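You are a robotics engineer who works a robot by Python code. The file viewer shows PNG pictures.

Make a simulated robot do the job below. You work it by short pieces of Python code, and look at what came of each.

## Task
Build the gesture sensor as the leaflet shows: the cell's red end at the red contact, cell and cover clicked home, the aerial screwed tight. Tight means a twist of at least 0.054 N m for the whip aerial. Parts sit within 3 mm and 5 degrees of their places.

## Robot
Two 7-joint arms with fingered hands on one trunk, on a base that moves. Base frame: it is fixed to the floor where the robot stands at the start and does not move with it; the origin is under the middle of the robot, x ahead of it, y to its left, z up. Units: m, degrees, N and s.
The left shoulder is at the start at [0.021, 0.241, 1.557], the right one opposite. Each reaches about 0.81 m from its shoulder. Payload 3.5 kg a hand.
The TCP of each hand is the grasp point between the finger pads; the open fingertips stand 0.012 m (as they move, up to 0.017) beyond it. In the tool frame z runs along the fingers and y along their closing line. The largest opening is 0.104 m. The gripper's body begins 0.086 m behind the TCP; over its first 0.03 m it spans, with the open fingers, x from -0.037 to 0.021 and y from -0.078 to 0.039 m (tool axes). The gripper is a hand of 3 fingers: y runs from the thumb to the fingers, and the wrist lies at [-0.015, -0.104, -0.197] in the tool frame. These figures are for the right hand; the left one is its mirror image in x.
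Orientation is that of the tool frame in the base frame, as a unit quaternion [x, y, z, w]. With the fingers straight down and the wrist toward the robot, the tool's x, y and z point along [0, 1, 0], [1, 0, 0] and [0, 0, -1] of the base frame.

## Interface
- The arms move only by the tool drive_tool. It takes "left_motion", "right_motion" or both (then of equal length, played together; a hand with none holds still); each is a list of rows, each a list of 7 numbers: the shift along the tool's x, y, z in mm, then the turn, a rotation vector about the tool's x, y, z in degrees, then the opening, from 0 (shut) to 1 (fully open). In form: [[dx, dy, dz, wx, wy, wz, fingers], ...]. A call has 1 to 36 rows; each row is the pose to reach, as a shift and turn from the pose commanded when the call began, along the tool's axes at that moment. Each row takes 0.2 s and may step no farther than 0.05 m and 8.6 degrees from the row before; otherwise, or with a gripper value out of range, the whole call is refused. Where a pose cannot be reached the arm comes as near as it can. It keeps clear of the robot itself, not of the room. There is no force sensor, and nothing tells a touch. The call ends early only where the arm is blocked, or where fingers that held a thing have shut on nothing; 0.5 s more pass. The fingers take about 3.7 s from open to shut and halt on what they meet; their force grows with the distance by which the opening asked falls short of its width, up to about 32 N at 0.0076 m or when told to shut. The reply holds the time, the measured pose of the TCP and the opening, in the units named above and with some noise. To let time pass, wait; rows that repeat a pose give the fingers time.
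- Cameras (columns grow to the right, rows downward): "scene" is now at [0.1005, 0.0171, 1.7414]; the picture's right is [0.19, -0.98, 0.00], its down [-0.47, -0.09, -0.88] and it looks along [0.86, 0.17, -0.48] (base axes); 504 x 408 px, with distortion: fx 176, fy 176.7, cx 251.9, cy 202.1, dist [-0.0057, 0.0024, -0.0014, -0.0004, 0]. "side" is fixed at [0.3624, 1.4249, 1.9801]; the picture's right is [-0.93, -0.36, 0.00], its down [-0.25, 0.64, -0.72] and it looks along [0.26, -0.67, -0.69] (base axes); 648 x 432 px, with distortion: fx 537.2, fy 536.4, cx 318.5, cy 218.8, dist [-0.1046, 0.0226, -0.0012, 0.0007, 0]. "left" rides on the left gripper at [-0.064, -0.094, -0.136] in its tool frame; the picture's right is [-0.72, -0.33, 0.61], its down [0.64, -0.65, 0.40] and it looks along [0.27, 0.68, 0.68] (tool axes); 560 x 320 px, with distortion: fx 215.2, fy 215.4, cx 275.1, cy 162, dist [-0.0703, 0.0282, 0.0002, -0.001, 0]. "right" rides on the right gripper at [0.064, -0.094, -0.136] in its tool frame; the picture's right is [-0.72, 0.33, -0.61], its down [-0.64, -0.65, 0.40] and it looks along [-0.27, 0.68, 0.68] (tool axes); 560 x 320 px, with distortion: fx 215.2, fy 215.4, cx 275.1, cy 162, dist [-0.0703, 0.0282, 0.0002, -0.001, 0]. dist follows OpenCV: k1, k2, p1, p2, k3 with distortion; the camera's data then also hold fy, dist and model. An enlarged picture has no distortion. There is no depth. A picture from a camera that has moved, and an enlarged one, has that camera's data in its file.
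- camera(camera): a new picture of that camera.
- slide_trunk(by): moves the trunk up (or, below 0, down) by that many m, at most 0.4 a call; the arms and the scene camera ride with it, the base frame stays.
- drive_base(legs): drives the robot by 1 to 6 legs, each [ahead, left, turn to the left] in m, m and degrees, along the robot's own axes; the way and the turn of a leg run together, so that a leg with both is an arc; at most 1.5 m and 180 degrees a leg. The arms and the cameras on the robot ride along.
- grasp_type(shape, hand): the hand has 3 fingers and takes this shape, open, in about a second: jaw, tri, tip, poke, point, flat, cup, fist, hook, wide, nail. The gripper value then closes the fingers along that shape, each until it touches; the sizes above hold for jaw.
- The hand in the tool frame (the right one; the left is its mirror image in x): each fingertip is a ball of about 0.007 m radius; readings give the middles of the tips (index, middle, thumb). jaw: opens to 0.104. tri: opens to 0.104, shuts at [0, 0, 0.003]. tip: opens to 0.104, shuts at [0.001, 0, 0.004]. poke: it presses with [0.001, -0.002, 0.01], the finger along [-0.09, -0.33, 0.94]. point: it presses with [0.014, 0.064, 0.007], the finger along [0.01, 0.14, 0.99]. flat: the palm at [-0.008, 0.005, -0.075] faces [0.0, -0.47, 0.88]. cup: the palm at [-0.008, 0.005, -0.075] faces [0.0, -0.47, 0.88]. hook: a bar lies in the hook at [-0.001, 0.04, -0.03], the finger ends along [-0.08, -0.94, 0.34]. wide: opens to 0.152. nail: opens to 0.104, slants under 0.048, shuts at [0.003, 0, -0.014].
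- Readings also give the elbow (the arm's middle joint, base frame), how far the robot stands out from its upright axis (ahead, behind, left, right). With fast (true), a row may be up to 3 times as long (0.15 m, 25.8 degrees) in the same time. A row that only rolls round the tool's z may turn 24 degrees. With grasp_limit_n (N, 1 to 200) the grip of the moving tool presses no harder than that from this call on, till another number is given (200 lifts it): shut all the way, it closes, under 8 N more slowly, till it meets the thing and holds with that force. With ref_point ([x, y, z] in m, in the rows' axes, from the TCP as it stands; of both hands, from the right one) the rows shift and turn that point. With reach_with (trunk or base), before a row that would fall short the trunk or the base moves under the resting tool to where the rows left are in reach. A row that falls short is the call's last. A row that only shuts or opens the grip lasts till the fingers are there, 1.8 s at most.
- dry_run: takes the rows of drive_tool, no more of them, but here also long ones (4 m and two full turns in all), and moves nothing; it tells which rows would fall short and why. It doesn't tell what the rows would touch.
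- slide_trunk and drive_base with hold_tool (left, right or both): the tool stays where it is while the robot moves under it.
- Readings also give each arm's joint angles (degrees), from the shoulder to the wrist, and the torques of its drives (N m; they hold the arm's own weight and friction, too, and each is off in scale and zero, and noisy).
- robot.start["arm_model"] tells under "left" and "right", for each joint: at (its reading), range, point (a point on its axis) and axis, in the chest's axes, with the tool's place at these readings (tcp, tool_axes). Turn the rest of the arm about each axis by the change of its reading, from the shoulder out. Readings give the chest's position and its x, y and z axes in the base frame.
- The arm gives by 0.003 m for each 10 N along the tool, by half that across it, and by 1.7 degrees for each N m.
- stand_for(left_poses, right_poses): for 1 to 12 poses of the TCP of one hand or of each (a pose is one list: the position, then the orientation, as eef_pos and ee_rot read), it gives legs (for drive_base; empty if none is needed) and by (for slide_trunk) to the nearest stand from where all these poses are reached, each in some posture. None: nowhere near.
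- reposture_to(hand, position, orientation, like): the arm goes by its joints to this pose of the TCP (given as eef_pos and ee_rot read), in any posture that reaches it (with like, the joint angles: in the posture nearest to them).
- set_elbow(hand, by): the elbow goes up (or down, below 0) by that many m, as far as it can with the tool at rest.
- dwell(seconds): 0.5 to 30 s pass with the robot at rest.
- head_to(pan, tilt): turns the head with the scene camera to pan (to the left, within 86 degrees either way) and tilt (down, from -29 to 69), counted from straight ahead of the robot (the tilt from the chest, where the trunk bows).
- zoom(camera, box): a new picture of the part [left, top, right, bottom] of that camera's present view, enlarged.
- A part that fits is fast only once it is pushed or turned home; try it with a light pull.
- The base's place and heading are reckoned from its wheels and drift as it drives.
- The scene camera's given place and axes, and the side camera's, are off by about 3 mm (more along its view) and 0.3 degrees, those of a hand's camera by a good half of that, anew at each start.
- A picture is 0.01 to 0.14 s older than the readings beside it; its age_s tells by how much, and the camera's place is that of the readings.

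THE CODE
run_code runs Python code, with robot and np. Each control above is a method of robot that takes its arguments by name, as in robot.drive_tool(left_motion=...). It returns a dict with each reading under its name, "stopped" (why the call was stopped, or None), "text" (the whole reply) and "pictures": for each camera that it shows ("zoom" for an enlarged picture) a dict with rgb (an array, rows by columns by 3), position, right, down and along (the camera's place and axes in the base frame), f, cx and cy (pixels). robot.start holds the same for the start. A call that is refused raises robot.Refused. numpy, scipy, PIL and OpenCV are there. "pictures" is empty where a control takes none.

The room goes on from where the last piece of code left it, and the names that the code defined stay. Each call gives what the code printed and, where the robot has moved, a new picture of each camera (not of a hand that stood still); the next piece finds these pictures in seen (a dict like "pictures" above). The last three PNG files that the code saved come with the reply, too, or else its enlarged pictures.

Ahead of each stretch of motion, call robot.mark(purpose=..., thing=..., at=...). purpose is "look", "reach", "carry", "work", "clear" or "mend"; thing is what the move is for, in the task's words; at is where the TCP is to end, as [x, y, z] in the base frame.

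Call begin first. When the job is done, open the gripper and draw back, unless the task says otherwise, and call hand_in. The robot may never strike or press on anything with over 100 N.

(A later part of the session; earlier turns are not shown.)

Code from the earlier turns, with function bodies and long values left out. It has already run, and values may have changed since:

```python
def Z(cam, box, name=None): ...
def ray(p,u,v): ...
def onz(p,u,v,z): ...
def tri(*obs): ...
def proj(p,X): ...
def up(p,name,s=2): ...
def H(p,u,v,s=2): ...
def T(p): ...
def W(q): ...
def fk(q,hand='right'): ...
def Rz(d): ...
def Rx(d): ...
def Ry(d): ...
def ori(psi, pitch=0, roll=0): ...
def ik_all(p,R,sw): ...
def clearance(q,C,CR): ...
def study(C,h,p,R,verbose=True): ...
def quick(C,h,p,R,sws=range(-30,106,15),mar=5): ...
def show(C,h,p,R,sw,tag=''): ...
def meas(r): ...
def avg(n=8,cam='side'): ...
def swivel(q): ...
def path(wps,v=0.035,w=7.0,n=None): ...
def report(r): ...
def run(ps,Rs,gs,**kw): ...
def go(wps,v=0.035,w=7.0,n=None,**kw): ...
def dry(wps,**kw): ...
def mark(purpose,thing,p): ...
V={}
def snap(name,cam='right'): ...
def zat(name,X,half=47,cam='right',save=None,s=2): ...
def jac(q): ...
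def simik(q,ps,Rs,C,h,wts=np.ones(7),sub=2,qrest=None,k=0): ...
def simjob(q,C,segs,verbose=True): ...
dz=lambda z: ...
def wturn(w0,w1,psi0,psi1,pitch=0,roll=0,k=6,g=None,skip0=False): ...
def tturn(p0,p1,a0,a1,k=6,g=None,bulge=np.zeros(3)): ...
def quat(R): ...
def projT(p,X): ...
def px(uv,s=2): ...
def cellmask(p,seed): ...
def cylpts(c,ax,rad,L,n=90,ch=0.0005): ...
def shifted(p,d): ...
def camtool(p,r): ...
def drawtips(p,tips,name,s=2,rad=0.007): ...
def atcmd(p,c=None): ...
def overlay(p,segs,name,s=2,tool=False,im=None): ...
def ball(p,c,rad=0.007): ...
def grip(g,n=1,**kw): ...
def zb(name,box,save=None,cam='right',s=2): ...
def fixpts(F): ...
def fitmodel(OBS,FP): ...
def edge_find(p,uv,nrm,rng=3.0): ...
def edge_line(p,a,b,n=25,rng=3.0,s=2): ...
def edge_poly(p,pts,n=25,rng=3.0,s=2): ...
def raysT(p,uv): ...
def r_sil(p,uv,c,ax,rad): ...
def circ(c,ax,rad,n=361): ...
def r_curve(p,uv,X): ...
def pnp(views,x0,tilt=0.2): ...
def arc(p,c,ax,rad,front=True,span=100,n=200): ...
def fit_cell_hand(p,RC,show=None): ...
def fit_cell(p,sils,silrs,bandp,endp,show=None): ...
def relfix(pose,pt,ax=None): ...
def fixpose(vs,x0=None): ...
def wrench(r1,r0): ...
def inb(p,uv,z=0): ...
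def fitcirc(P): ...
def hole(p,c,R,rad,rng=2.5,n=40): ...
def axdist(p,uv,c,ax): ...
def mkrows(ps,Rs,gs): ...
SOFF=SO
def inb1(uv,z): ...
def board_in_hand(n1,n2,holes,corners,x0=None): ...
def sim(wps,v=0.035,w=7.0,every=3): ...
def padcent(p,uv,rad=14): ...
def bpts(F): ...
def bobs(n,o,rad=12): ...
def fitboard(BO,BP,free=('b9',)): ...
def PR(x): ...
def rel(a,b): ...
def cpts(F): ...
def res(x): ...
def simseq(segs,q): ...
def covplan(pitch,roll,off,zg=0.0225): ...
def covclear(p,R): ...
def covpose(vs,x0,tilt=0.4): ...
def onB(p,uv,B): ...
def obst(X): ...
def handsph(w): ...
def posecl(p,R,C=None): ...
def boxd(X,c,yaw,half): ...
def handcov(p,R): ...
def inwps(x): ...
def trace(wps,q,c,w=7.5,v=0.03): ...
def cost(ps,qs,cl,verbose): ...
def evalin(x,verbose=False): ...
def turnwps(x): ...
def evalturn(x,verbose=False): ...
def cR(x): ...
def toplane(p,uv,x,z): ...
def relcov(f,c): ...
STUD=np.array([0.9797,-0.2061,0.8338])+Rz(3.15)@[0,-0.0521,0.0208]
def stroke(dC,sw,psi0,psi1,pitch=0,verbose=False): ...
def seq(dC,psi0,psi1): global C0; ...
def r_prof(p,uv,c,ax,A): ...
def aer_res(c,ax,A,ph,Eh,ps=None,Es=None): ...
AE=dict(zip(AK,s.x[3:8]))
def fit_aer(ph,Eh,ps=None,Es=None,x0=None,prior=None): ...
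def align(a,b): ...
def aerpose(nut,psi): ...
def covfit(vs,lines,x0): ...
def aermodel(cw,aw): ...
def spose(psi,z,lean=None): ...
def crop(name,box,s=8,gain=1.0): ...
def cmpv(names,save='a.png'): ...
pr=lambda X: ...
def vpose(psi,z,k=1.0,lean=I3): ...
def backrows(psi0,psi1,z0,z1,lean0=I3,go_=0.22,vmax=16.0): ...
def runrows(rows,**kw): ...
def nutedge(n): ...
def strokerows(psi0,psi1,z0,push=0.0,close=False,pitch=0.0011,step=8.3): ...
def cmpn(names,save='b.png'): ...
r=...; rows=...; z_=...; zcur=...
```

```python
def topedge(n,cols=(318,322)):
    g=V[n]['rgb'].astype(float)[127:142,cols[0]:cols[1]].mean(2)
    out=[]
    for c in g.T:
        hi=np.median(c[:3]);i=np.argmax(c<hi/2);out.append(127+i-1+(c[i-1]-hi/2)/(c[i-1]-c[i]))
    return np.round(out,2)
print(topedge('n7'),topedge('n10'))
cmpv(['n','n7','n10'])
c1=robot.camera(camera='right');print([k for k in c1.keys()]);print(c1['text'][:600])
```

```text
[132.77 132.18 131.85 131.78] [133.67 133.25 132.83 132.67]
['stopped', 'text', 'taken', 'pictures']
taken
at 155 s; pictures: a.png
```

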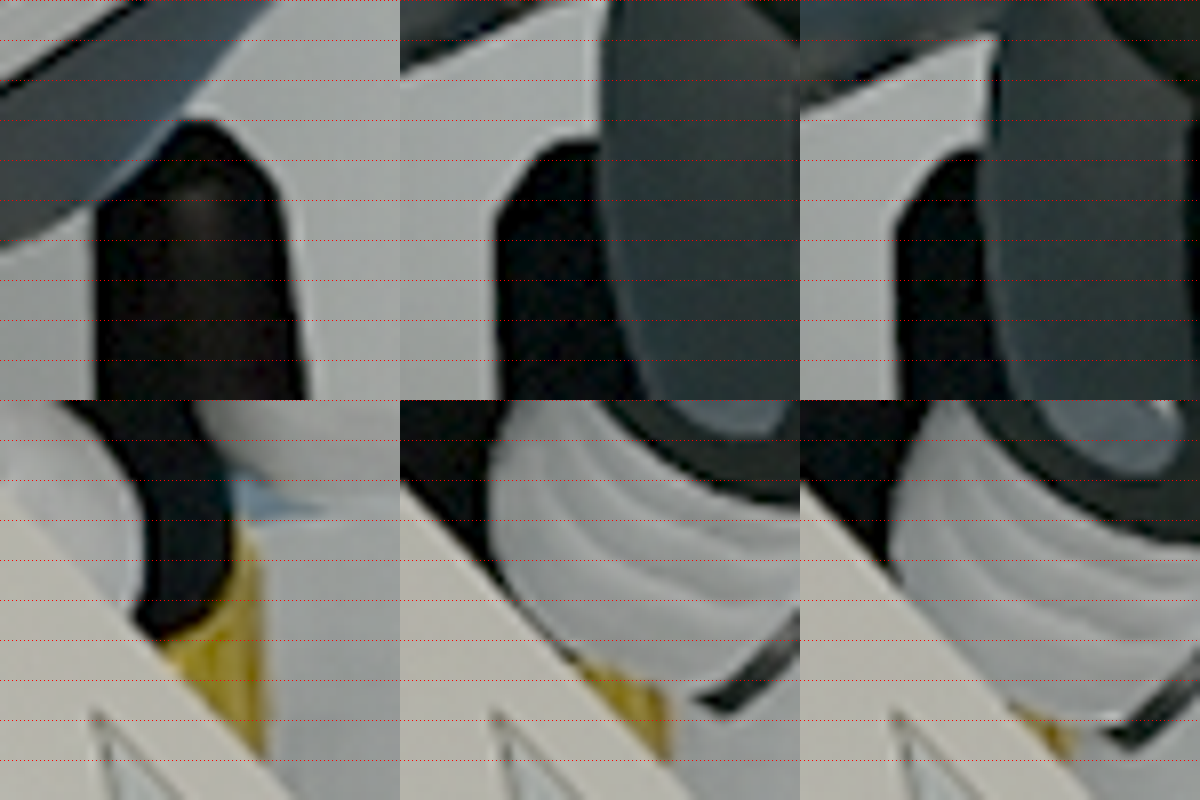

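```python
rows,z_=strokerows(-45,-65,zcur,close=True,pitch=0.0,step=5)
mark('work','aerial',rows[-1][0])
r=runrows(rows,grasp_limit_n=13);zcur=z_;rt1=r
zb('s11n',[190,190,284,244],'a.png')
zat('n11',STUD+dz(0.045)-SOFF,half=36,cam='side',save='c.png')
cmpn(['s9n','s10n','s11n'])
```

```text
t 156.5 stopped None | cmd [ 0.9809 -0.2577  0.8771] err mm [0.2 3.  1.3] rot err [ 0.11 -0.01  0.13] w 0.0043
  q [1.4, 1.8, 59.2, 81.3, -29.6, -59.0, 55.7] sw -0 elbow [ 0.6637 -0.0755  1.1355] chest [0.4611 0.1099 1.4373]
  tau [3.63, 6.91, -0.38, 3.9, -0.71, 0.01, -0.21] tips [[0.0078, 0.0069, 0.0043], [-0.0086, 0.0111, 0.0043], [-0.0001, -0.0107, 0.0028]]
at 157 s; pictures: scene, right, side, a.png, c.png, b.png
```

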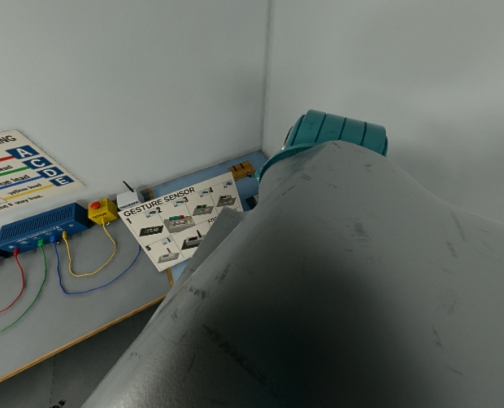

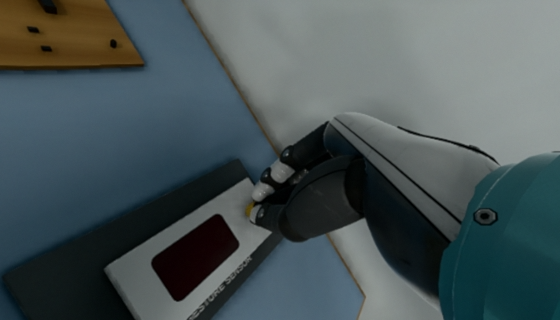

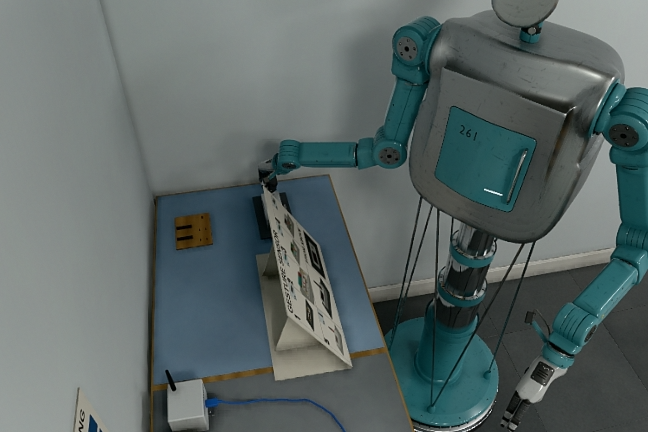

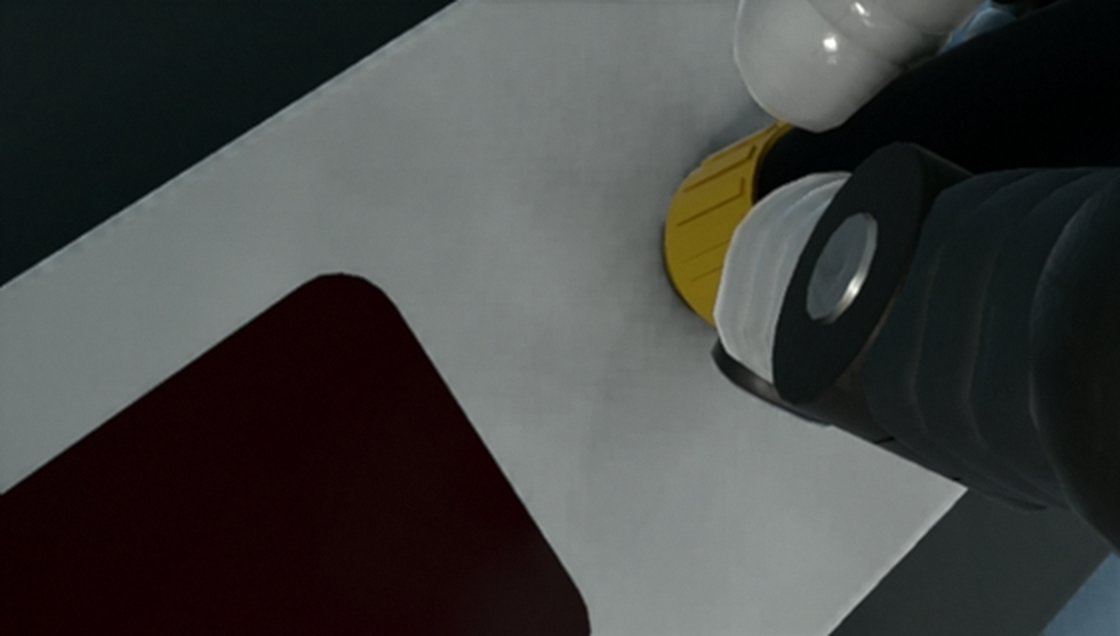

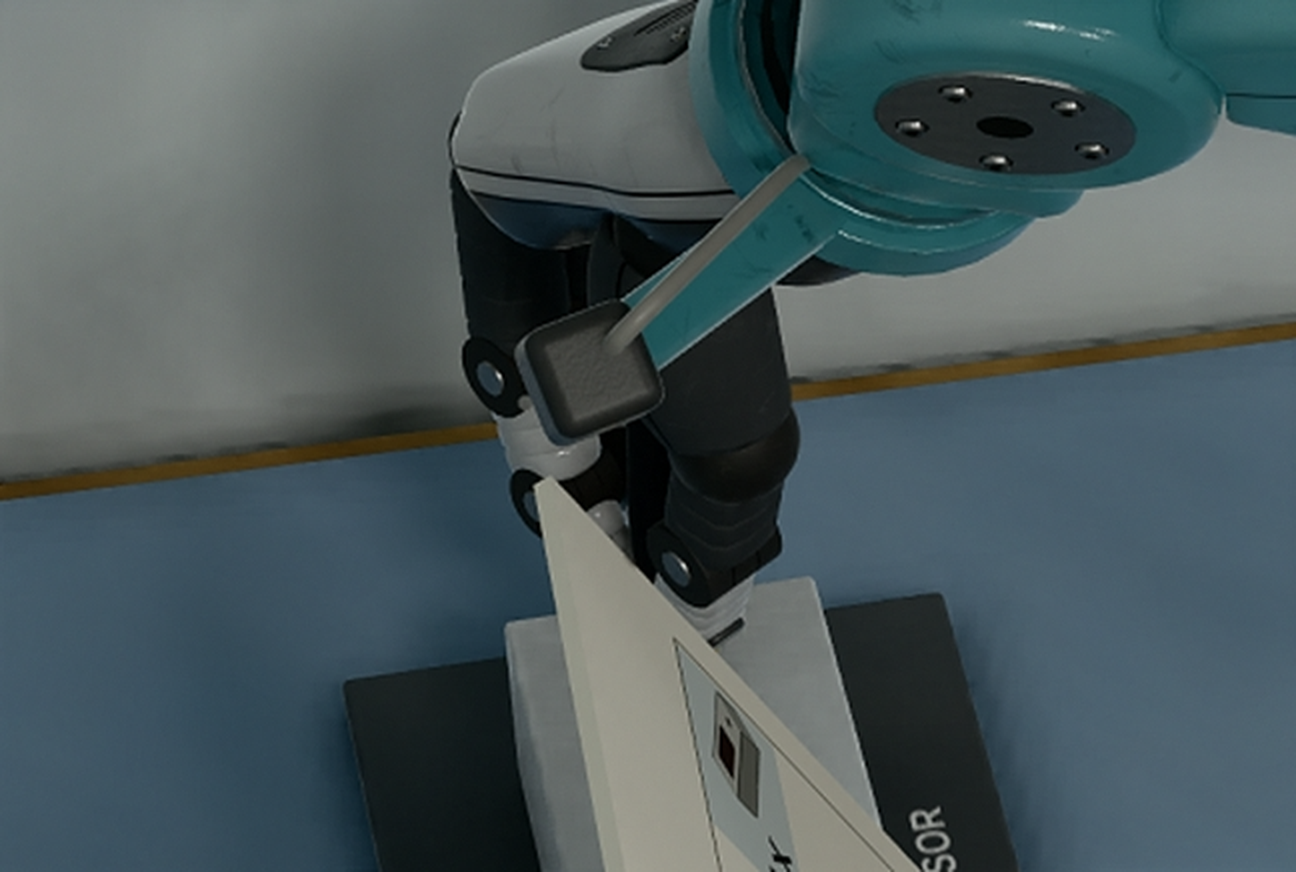

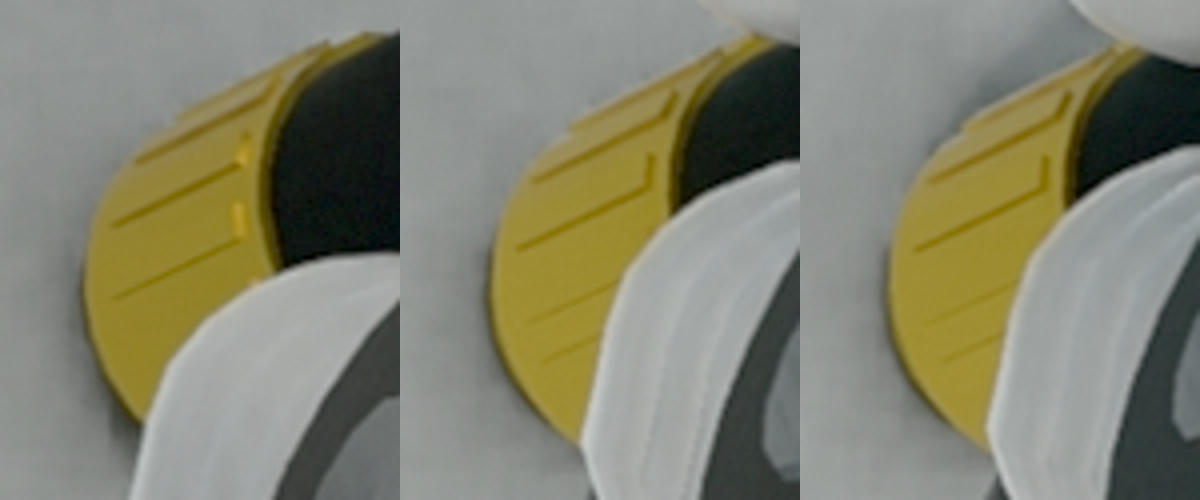

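```python
from scipy.ndimage import map_coordinates, gaussian_filter1d
from scipy.optimize import least_squares
import cv2
def unwrap(name,verbose=True):
    p=V[name];im=p['rgb'].astype(float)
    yel=((im[...,0]-im[...,2])>35)&(im[...,0]>70);yel[:,:300]=False;yel[:,420:]=False
    # left silhouette points (bottom rim) and shaft/nut boundary
    ys=np.where(yel.any(1))[0]
    L=np.array([[np.argmax(yel[y])-0.5,y] for y in ys if ys[0]+36<y<ys[-1]-6])
    Rr=np.array([[559-np.argmax(yel[y][::-1])+0.5,y] for y in ys if ys[0]+6<y<ys[0]+34])
    th=np.radians(np.arange(0,360,1.0))
    def circ(c,r_,h): return proj(p,np.array([W(c+np.array([r_*np.cos(t),r_*np.sin(t),h])) for t in th]))
    z=0.849
    def res(x):
        c=np.array([x[0]/1000,x[1]/1000,z])
        a=circ(c,RN,0.0);b=circ(c,0.0064,x[2]/1000)
        return np.r_[[np.min(np.linalg.norm(a-q,axis=1)) for q in L],[np.min(np.linalg.norm(b-q,axis=1)) for q in Rr]]
    s=least_squares(res,[981,-259.5,12.4],diff_step=1e-4,x_scale=1)
    c=np.array([s.x[0]/1000,s.x[1]/1000,z]);cam=T(p['position']);a0=np.degrees(np.arctan2(cam[1]-c[1],cam[0]-c[0]))
    ang=np.arange(-75,75,0.25);hs=np.linspace(0.004,0.009,8)
    U=np.array([proj(p,np.array([W(c+np.array([RN*np.cos(np.radians(a0+a)),RN*np.sin(np.radians(a0+a)),h])) for a in ang])) for h in hs])
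    I=map_coordinates(im[...,0]+im[...,1],[U[...,1],U[...,0]],order=1);M=map_coordinates(yel.astype(float),[U[...,1],U[...,0]],order=1)>0.99
    prof=np.where(M.sum(0)>2,(I*M).sum(0)/np.maximum(M.sum(0),1),np.nan)
    pf=np.nan_to_num(prof,nan=np.nanmedian(prof));hp=gaussian_filter1d(pf,2)-gaussian_filter1d(pf,12)
    mins=[(ang[i],round(hp[i],1)) for i in range(2,len(ang)-2) if hp[i]<-1.5 and hp[i]<hp[i-1] and hp[i]<=hp[i+1] and np.isfinite(prof[i])]
    print(name,np.round(s.x,2),'rms %.2f'%np.sqrt(np.mean(s.fun**2)),'view az %.1f'%a0,[(float(a),float(b)) for a,b in mins])
RN=0.0075
for n in ['s3n','s4n','s5n','s6n','s7n','s8n','s9n','s10n','s11n']: unwrap(n)
```

```text
s3n [ 982.33 -257.16   10.74] rms 1.62 view az 175.6 [(-61.0, -14.7), (-39.0, -28.4), (-17.0, -20.1), (10.0, -1.5)]
s4n [ 980.08 -259.46   10.82] rms 1.79 view az 61.2 [(-62.25, -10.9), (-40.5, -26.2), (-18.5, -20.7), (15.0, -19.1)]
s5n [ 978.88 -256.02   10.55] rms 1.82 view az 5.7 [(-61.0, -7.2), (-39.25, -12.0), (-30.0, -6.1), (-17.5, -19.1), (15.75, -18.5)]
s6n [ 982.88 -256.77   10.54] rms 1.14 view az 175.6 [(-69.25, -7.2), (-50.25, -25.2), (-28.75, -24.3), (-6.75, -11.4), (4.75, -7.5)]
s7n [ 979.71 -259.38   10.51] rms 1.18 view az 101.1 [(-66.5, -8.8), (-46.75, -21.0), (-25.25, -23.6), (-3.25, -9.0), (8.5, -12.6)]
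s8n [ 977.77 -257.22   10.3 ] rms 1.40 view az 6.7 [(-70.5, -4.8), (-67.75, -8.3), (-46.25, -12.1), (-37.75, -4.1), (-25.0, -19.8), (-14.75, -2.6), (-3.0, -6.5), (8.75, -11.8)]
s9n [ 982.67 -256.72   10.45] rms 0.95 view az 175.9 [(-70.0, -6.1), (-55.75, -18.9), (-35.0, -26.5), (-13.25, -18.0)]
s10n [ 979.94 -257.98   10.42] rms 0.93 view az 100.5 [(-67.0, -6.7), (-49.25, -21.8), (-28.25, -25.7), (-6.5, -13.7), (5.5, -9.4)]
s11n [ 979.76 -259.48   10.52] rms 0.83 view az 81.1 [(-68.0, -8.0), (-48.5, -24.0), (-27.25, -26.4), (-5.5, -10.6), (6.25, -13.0)]
at 157 s; pictures: none, as the robot has not moved
```

```python
RN=AE['rn'];print(AE)
rows,z_=strokerows(-65,-99,zcur,step=7)
mark('work','aerial',rows[-1][0])
r=runrows(rows);zcur=z_;rt2=r
zb('s12n',[190,190,284,244],'a.png')
zat('n12',STUD+dz(0.045)-SOFF,half=36,cam='side',save='c.png')
cmpn(['s10n','s11n','s12n'])
for n in ['s9n','s10n','s11n','s12n']: unwrap(n)
```

```text
{'r': np.float64(0.006393378133550839), 'rt': np.float64(0.0040342444929323245), 'rn': np.float64(0.006646674486033944), 'hn': np.float64(0.012386391096235268), 'ht': np.float64(0.0887732393307545)}
t 158.3 stopped None | cmd [ 0.9819 -0.2584  0.877 ] err mm [1.4 2.9 0.1] rot err [-0.08 -0.21  0.18] w 0.0059
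  q [15.9, 5.8, 65.8, 67.8, -49.2, -72.7, 84.9] sw -17 elbow [ 0.7327 -0.0477  1.1524] chest [0.4604 0.1097 1.437 ]
  tau [6.71, 7.17, -1.98, 3.68, -0.74, -0.04, -0.05] tips [[0.0091, 0.007, 0.0037], [-0.009, 0.0112, 0.0034], [-0.0006, -0.0094, 0.0029]]
s9n [ 981.75 -256.57   11.88] rms 0.59 view az 176.0 [(-67.0, -9.1), (-39.25, -23.9), (-14.25, -17.7), (5.0, -1.8)]
s10n [ 979.88 -257.05   11.91] rms 0.52 view az 100.6 [(-57.5, -16.5), (-31.0, -24.2), (-6.25, -13.6), (7.0, -8.3)]
s11n [ 980.04 -258.61   12.08] rms 0.48 view az 81.1 [(-55.75, -19.2), (-29.75, -24.9), (-5.0, -10.7), (8.5, -12.9)]
s12n [ 979.75 -259.05   11.81] rms 0.76 view az 47.5 [(-57.75, -10.1), (-47.0, -2.1), (-31.75, -25.6), (-6.75, -10.6), (6.25, -7.7)]
at 158 s; pictures: scene, right, side, a.png, c.png, b.png
```

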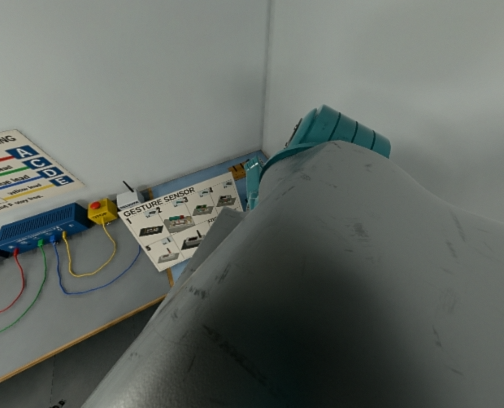

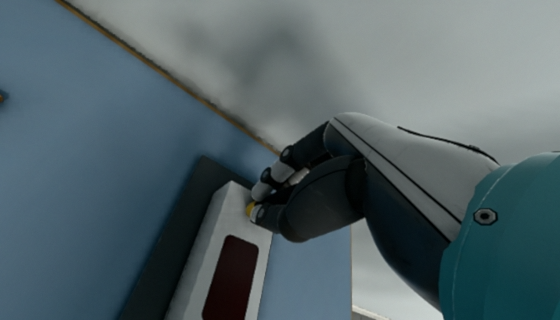

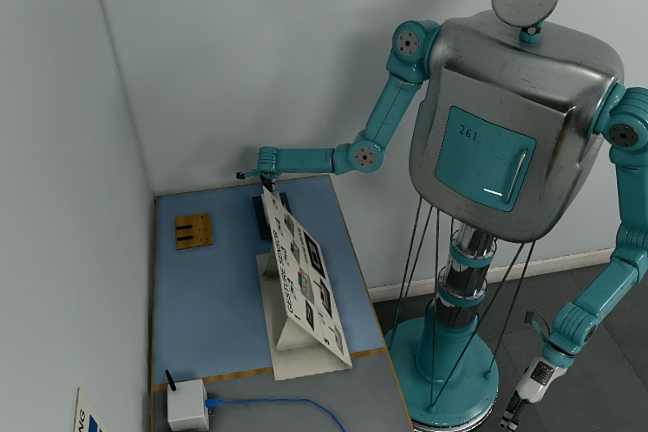

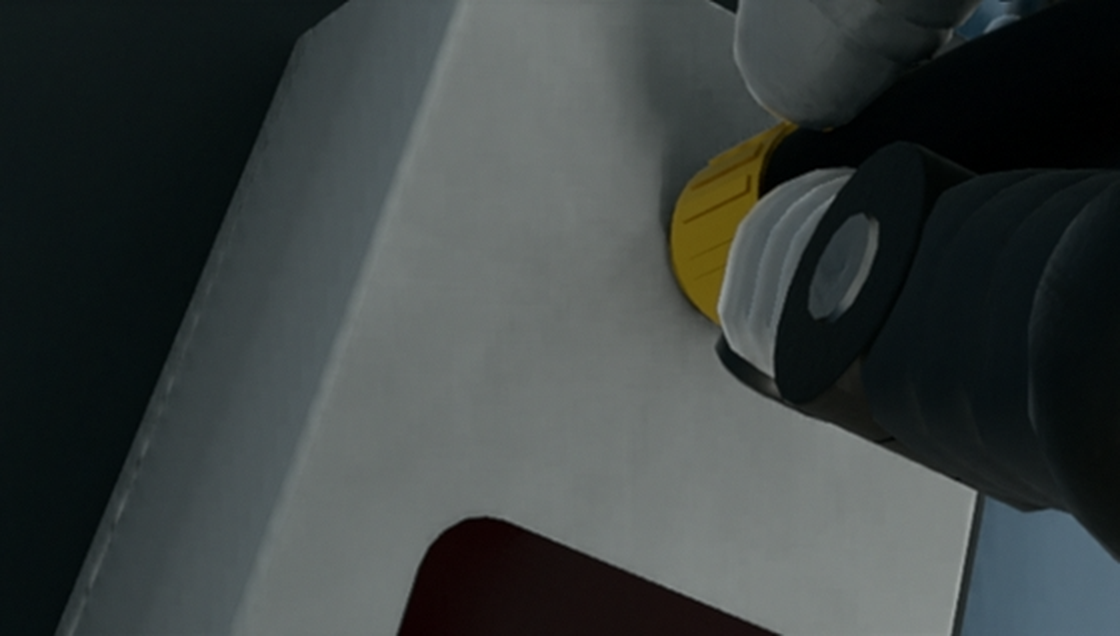

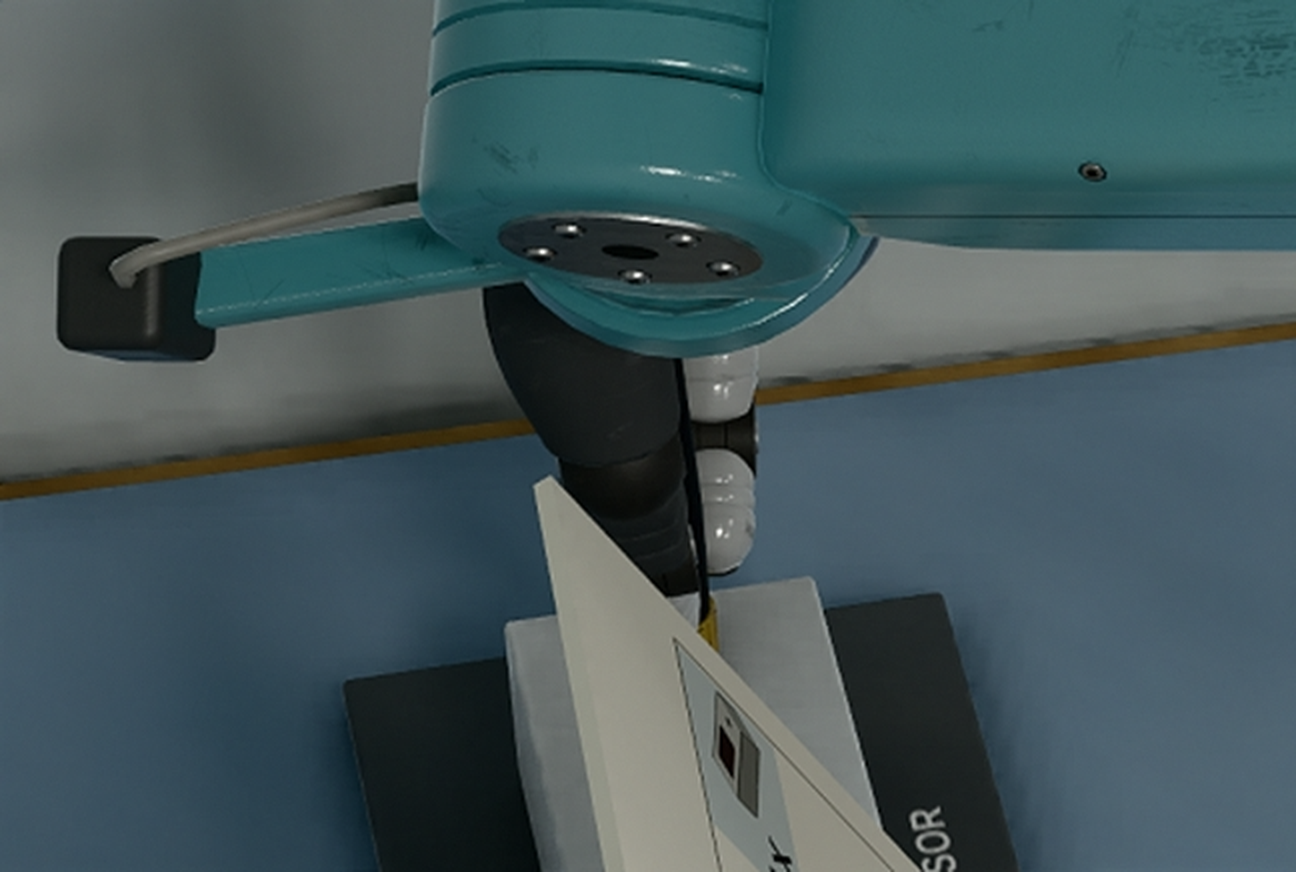

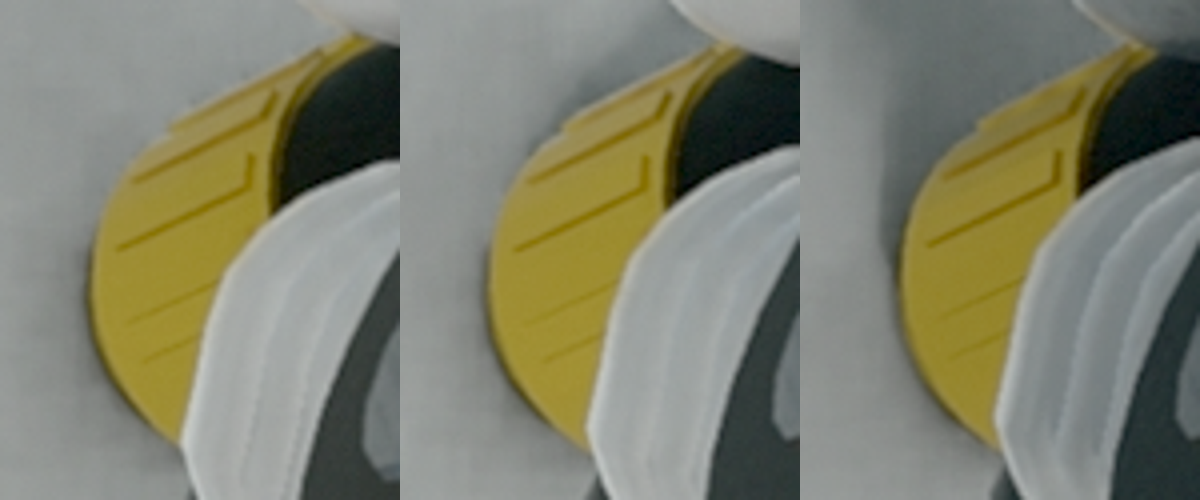

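```python
rows,z_=strokerows(-99,-140,zcur)
mark('work','aerial',rows[-1][0])
r=runrows(rows);zcur=z_;rt3=r
zb('s13n',[190,190,284,244],'a.png')
zat('n13',STUD+dz(0.045)-SOFF,half=36,cam='side',save='c.png')
cmpn(['s11n','s12n','s13n'])
for n in ['s12n','s13n']: unwrap(n)
print([round(nutedge(n),2) for n in ('n','n2','n5','n8','n13')])
```

```text
t 160.0 stopped None | cmd [ 0.9824 -0.2598  0.8769] err mm [1.1 3.7 0.7] rot err [-0.39 -0.27  0.05] w 0.0054
  q [29.4, 22.5, 74.0, 36.4, -56.7, -85.8, 123.4] sw -29 elbow [ 0.8247 -0.0878  1.2057] chest [0.4606 0.1095 1.437 ]
  tau [7.6, 7.26, -1.84, 2.17, -0.47, -1.03, -0.16] tips [[0.009, 0.0074, 0.0028], [-0.009, 0.0112, 0.0034], [-0.0006, -0.0094, 0.0029]]
s12n [ 979.75 -259.05   11.81] rms 0.76 view az 47.5 [(-57.75, -10.1), (-47.0, -2.1), (-31.75, -25.6), (-6.75, -10.6), (6.25, -7.7)]
s13n [ 979.02 -257.88   11.84] rms 0.66 view az 6.3 [(-57.0, -9.6), (-46.25, -2.4), (-30.75, -19.5), (-19.5, -3.9), (-6.0, -11.6), (7.25, -11.7)]
[np.float64(306.48), np.float64(307.59), np.float64(308.78), np.float64(309.63), np.float64(310.44)]
at 160 s; pictures: scene, right, side, a.png, c.png, b.png
```

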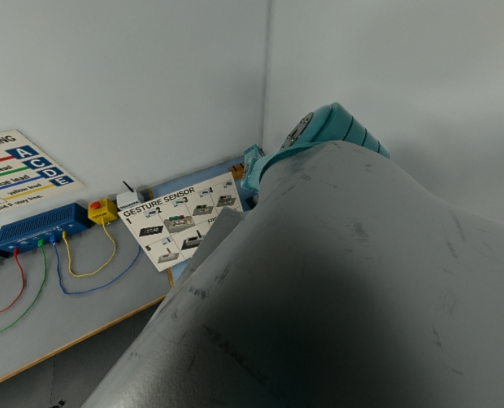

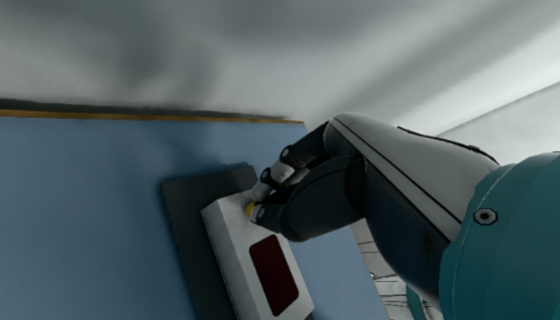

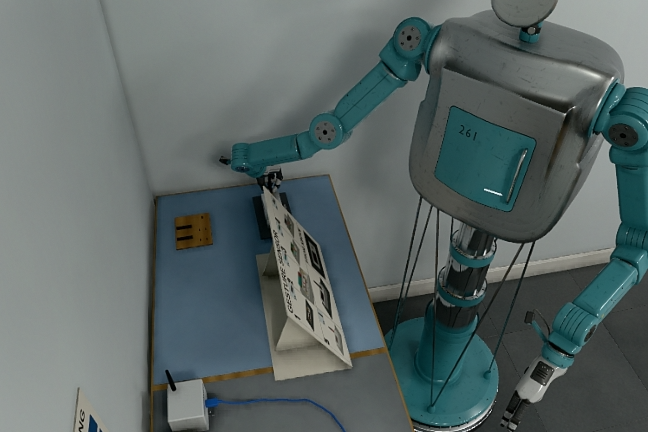

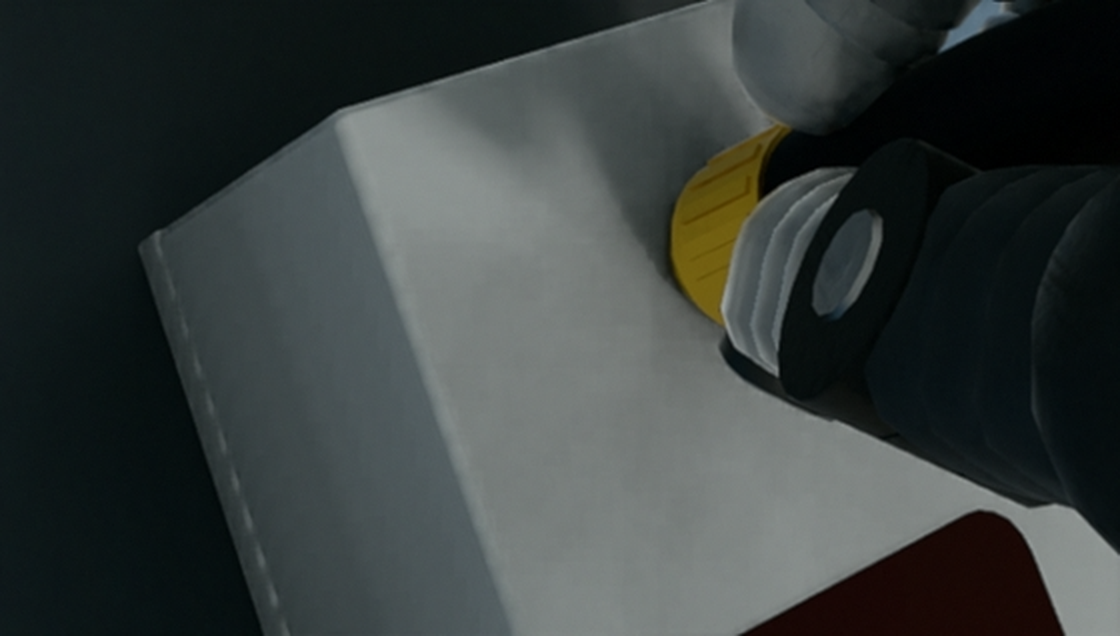

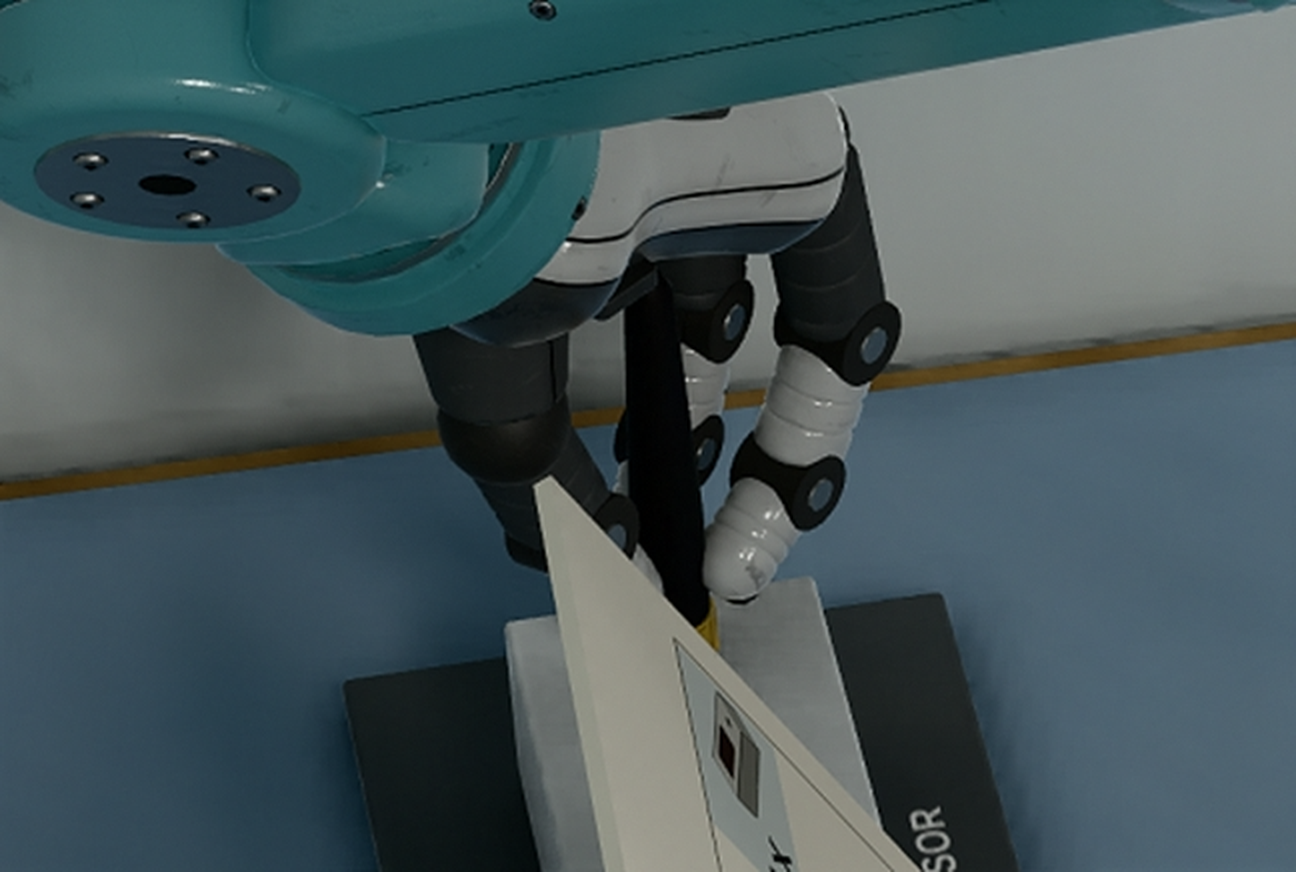

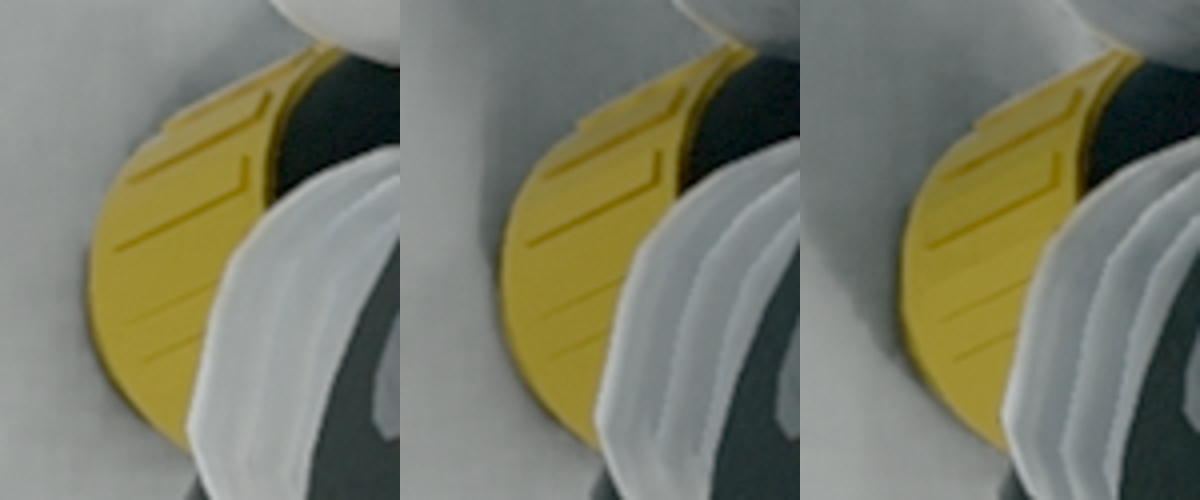

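```python
rows=backrows(-140,30,zcur,zcur+0.0012)
mark('reach','aerial',rows[-1][0])
r=runrows(rows);zcur+=0.0012
zb('s14n',[190,190,284,244]);zat('n14',STUD+dz(0.045)-SOFF,half=36,cam='side')
print('nut edge',round(nutedge('n14'),2))
if not r['stopped'] and abs(nutedge('n14')-nutedge('n13'))<0.6:
    rows,z_=strokerows(30,-33,zcur,push=0.0006,close=True,pitch=0.001)
    mark('work','aerial',vpose(-140,z_)[0])
    r=runrows(rows,grasp_limit_n=11);zcur=z_
    zb('s15n',[190,190,284,244],'a.png')
    zat('n15',STUD+dz(0.045)-SOFF,half=36,cam='side',save='c.png')
    cmpn(['s14n','s15n'])
    for n in ['s14n','s15n']: unwrap(n)
    print(topedge('n7'),topedge('n10'),topedge('n15'))
```

```text
t 164.4 stopped None | cmd [ 0.9782 -0.2594  0.8781] err mm [-0.4  3.2  1.8] rot err [-0.41 -0.07 -0.02] w 0.0207
  q [-34.5, 36.9, 28.7, 66.4, 92.8, -32.8, -60.9] sw 80 elbow [ 0.6657 -0.28    1.2327] chest [0.46   0.1097 1.4372]
  tau [0.56, 9.18, 2.51, 1.79, 0.34, 0.27, -0.13] tips [[0.0082, 0.0154, 0.0028], [-0.0085, 0.0159, 0.0029], [0.0011, -0.0121, 0.0024]]
nut edge 310.49
t 167.6 stopped None | cmd [ 0.9797 -0.2577  0.8773] err mm [-0.6  2.1  0.7] rot err [-0.19  0.31  0.19] w 0.0041
  q [-15.1, 7.5, 50.1, 85.2, -0.6, -47.2, 29.7] sw 26 elbow [ 0.6183 -0.1475  1.1478] chest [0.4602 0.1099 1.4372]
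  tau [1.9, 6.0, 1.42, 4.26, -0.29, 0.36, -0.12] tips [[0.0085, 0.0059, 0.0042], [-0.0098, 0.0103, 0.0039], [0.0016, -0.0089, 0.0027]]
s14n [ 983.15 -257.35   11.99] rms 0.55 view az 175.2 [(-71.0, -5.0), (-42.75, -24.2), (-17.5, -21.8), (8.0, -2.3)]
s15n [ 979.36 -257.89   12.1 ] rms 0.55 view az 112.8 [(-71.75, -3.7), (-43.75, -23.8), (-18.5, -22.8), (-0.25, -1.6)]
[132.77 132.18 131.85 131.78] [133.67 133.25 132.83 132.67] [134.59 134.34 133.83 133.47]
at 168 s; pictures: scene, right, side, a.png, c.png, b.png
```

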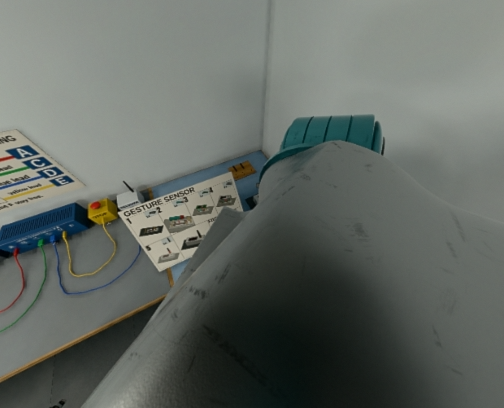

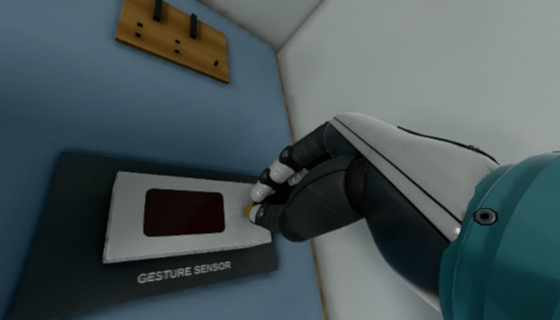

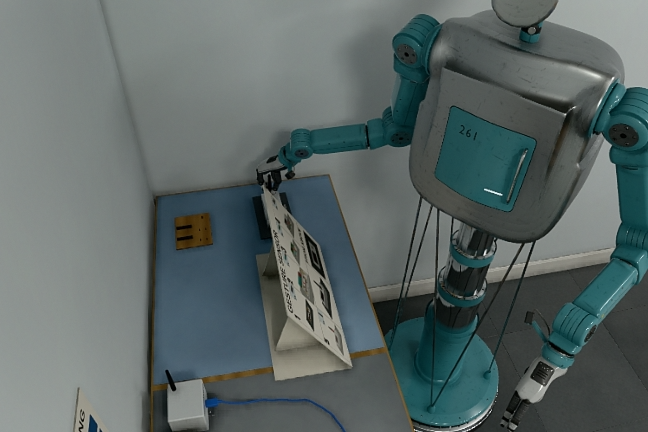

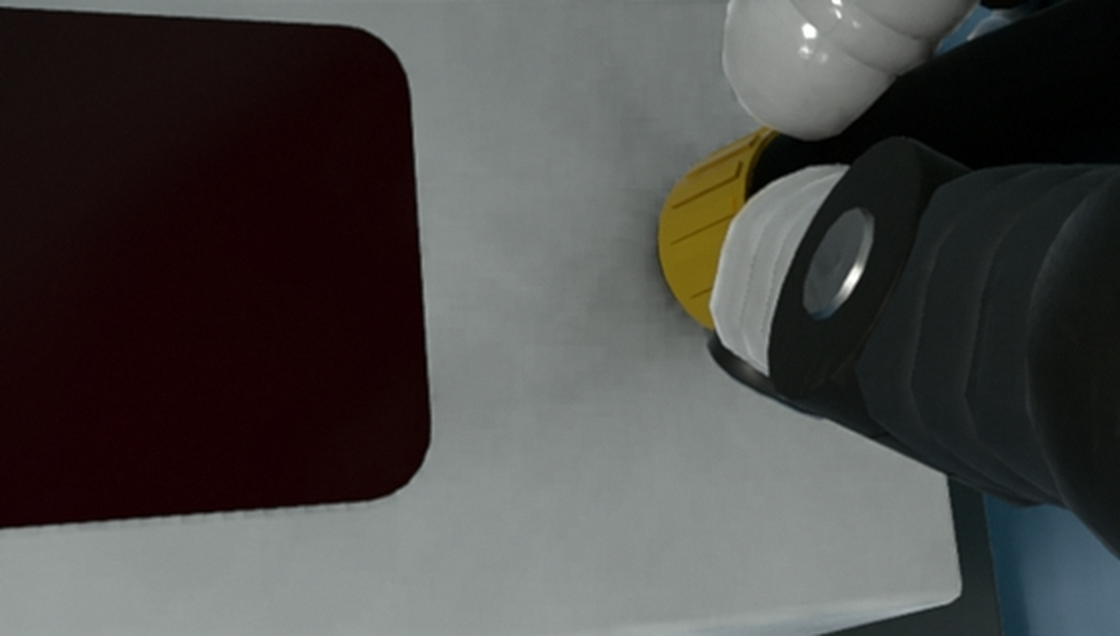

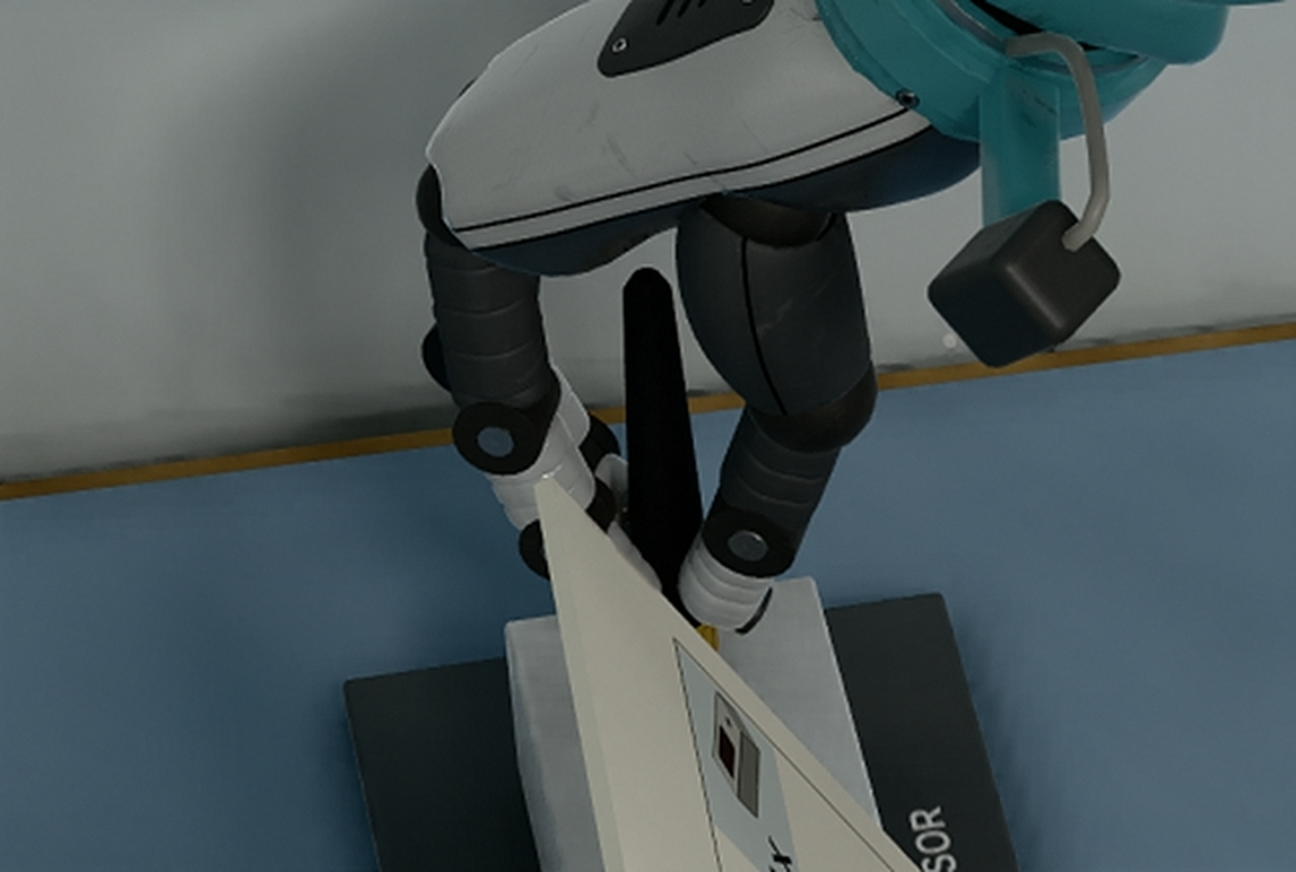

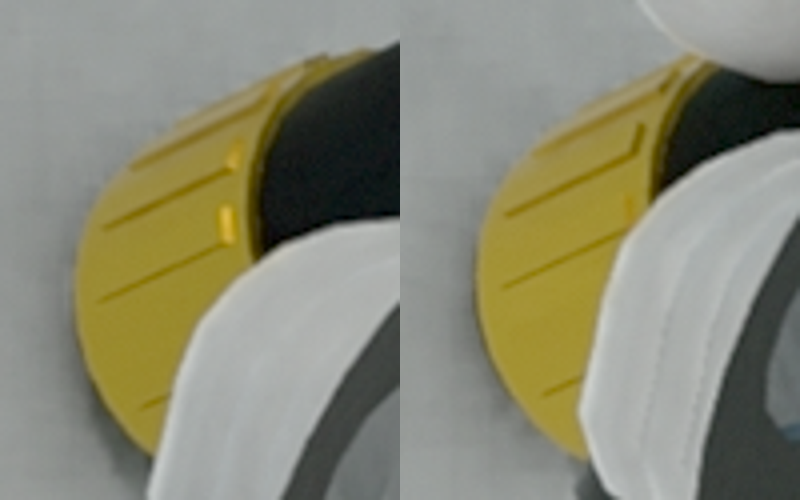

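```python
rows,z_=strokerows(-33,-140,zcur,pitch=0.001)
r=runrows(rows);zcur=z_
zb('s16n',[190,190,284,244],'a.png')
zat('n16',STUD+dz(0.045)-SOFF,half=36,cam='side',save='c.png')
cmpn(['s14n','s15n','s16n'])
for n in ['s15n','s16n']: unwrap(n)
print([round(nutedge(n),2) for n in ('n','n2','n5','n8','n13','n16')])
```

```text
t 170.9 stopped None | cmd [ 0.9824 -0.2598  0.877 ] err mm [0.7 2.  0.1] rot err [-0.73  0.03  0.05] w 0.0042
  q [29.7, 22.8, 74.7, 35.8, -57.8, -85.5, 123.6] sw -30 elbow [ 0.828  -0.0846  1.2058] chest [0.4604 0.1098 1.4372]
  tau [7.41, 7.29, -1.62, 1.53, -0.1, -0.6, -0.2] tips [[0.0077, 0.0058, 0.0026], [-0.0098, 0.0103, 0.0039], [0.0, -0.0084, 0.0031]]
s15n [ 979.36 -257.89   12.1 ] rms 0.55 view az 112.8 [(-71.75, -3.7), (-43.75, -23.8), (-18.5, -22.8), (-0.25, -1.6)]
s16n [ 978.79 -256.87   11.71] rms 0.62 view az 6.4 [(-71.75, -2.2), (-44.25, -13.6), (-33.25, -5.6), (-19.0, -17.6), (-7.25, -1.8)]
[np.float64(306.48), np.float64(307.59), np.float64(308.78), np.float64(309.63), np.float64(310.44), np.float64(311.75)]
at 171 s; pictures: scene, right, side, a.png, c.png, b.png
```

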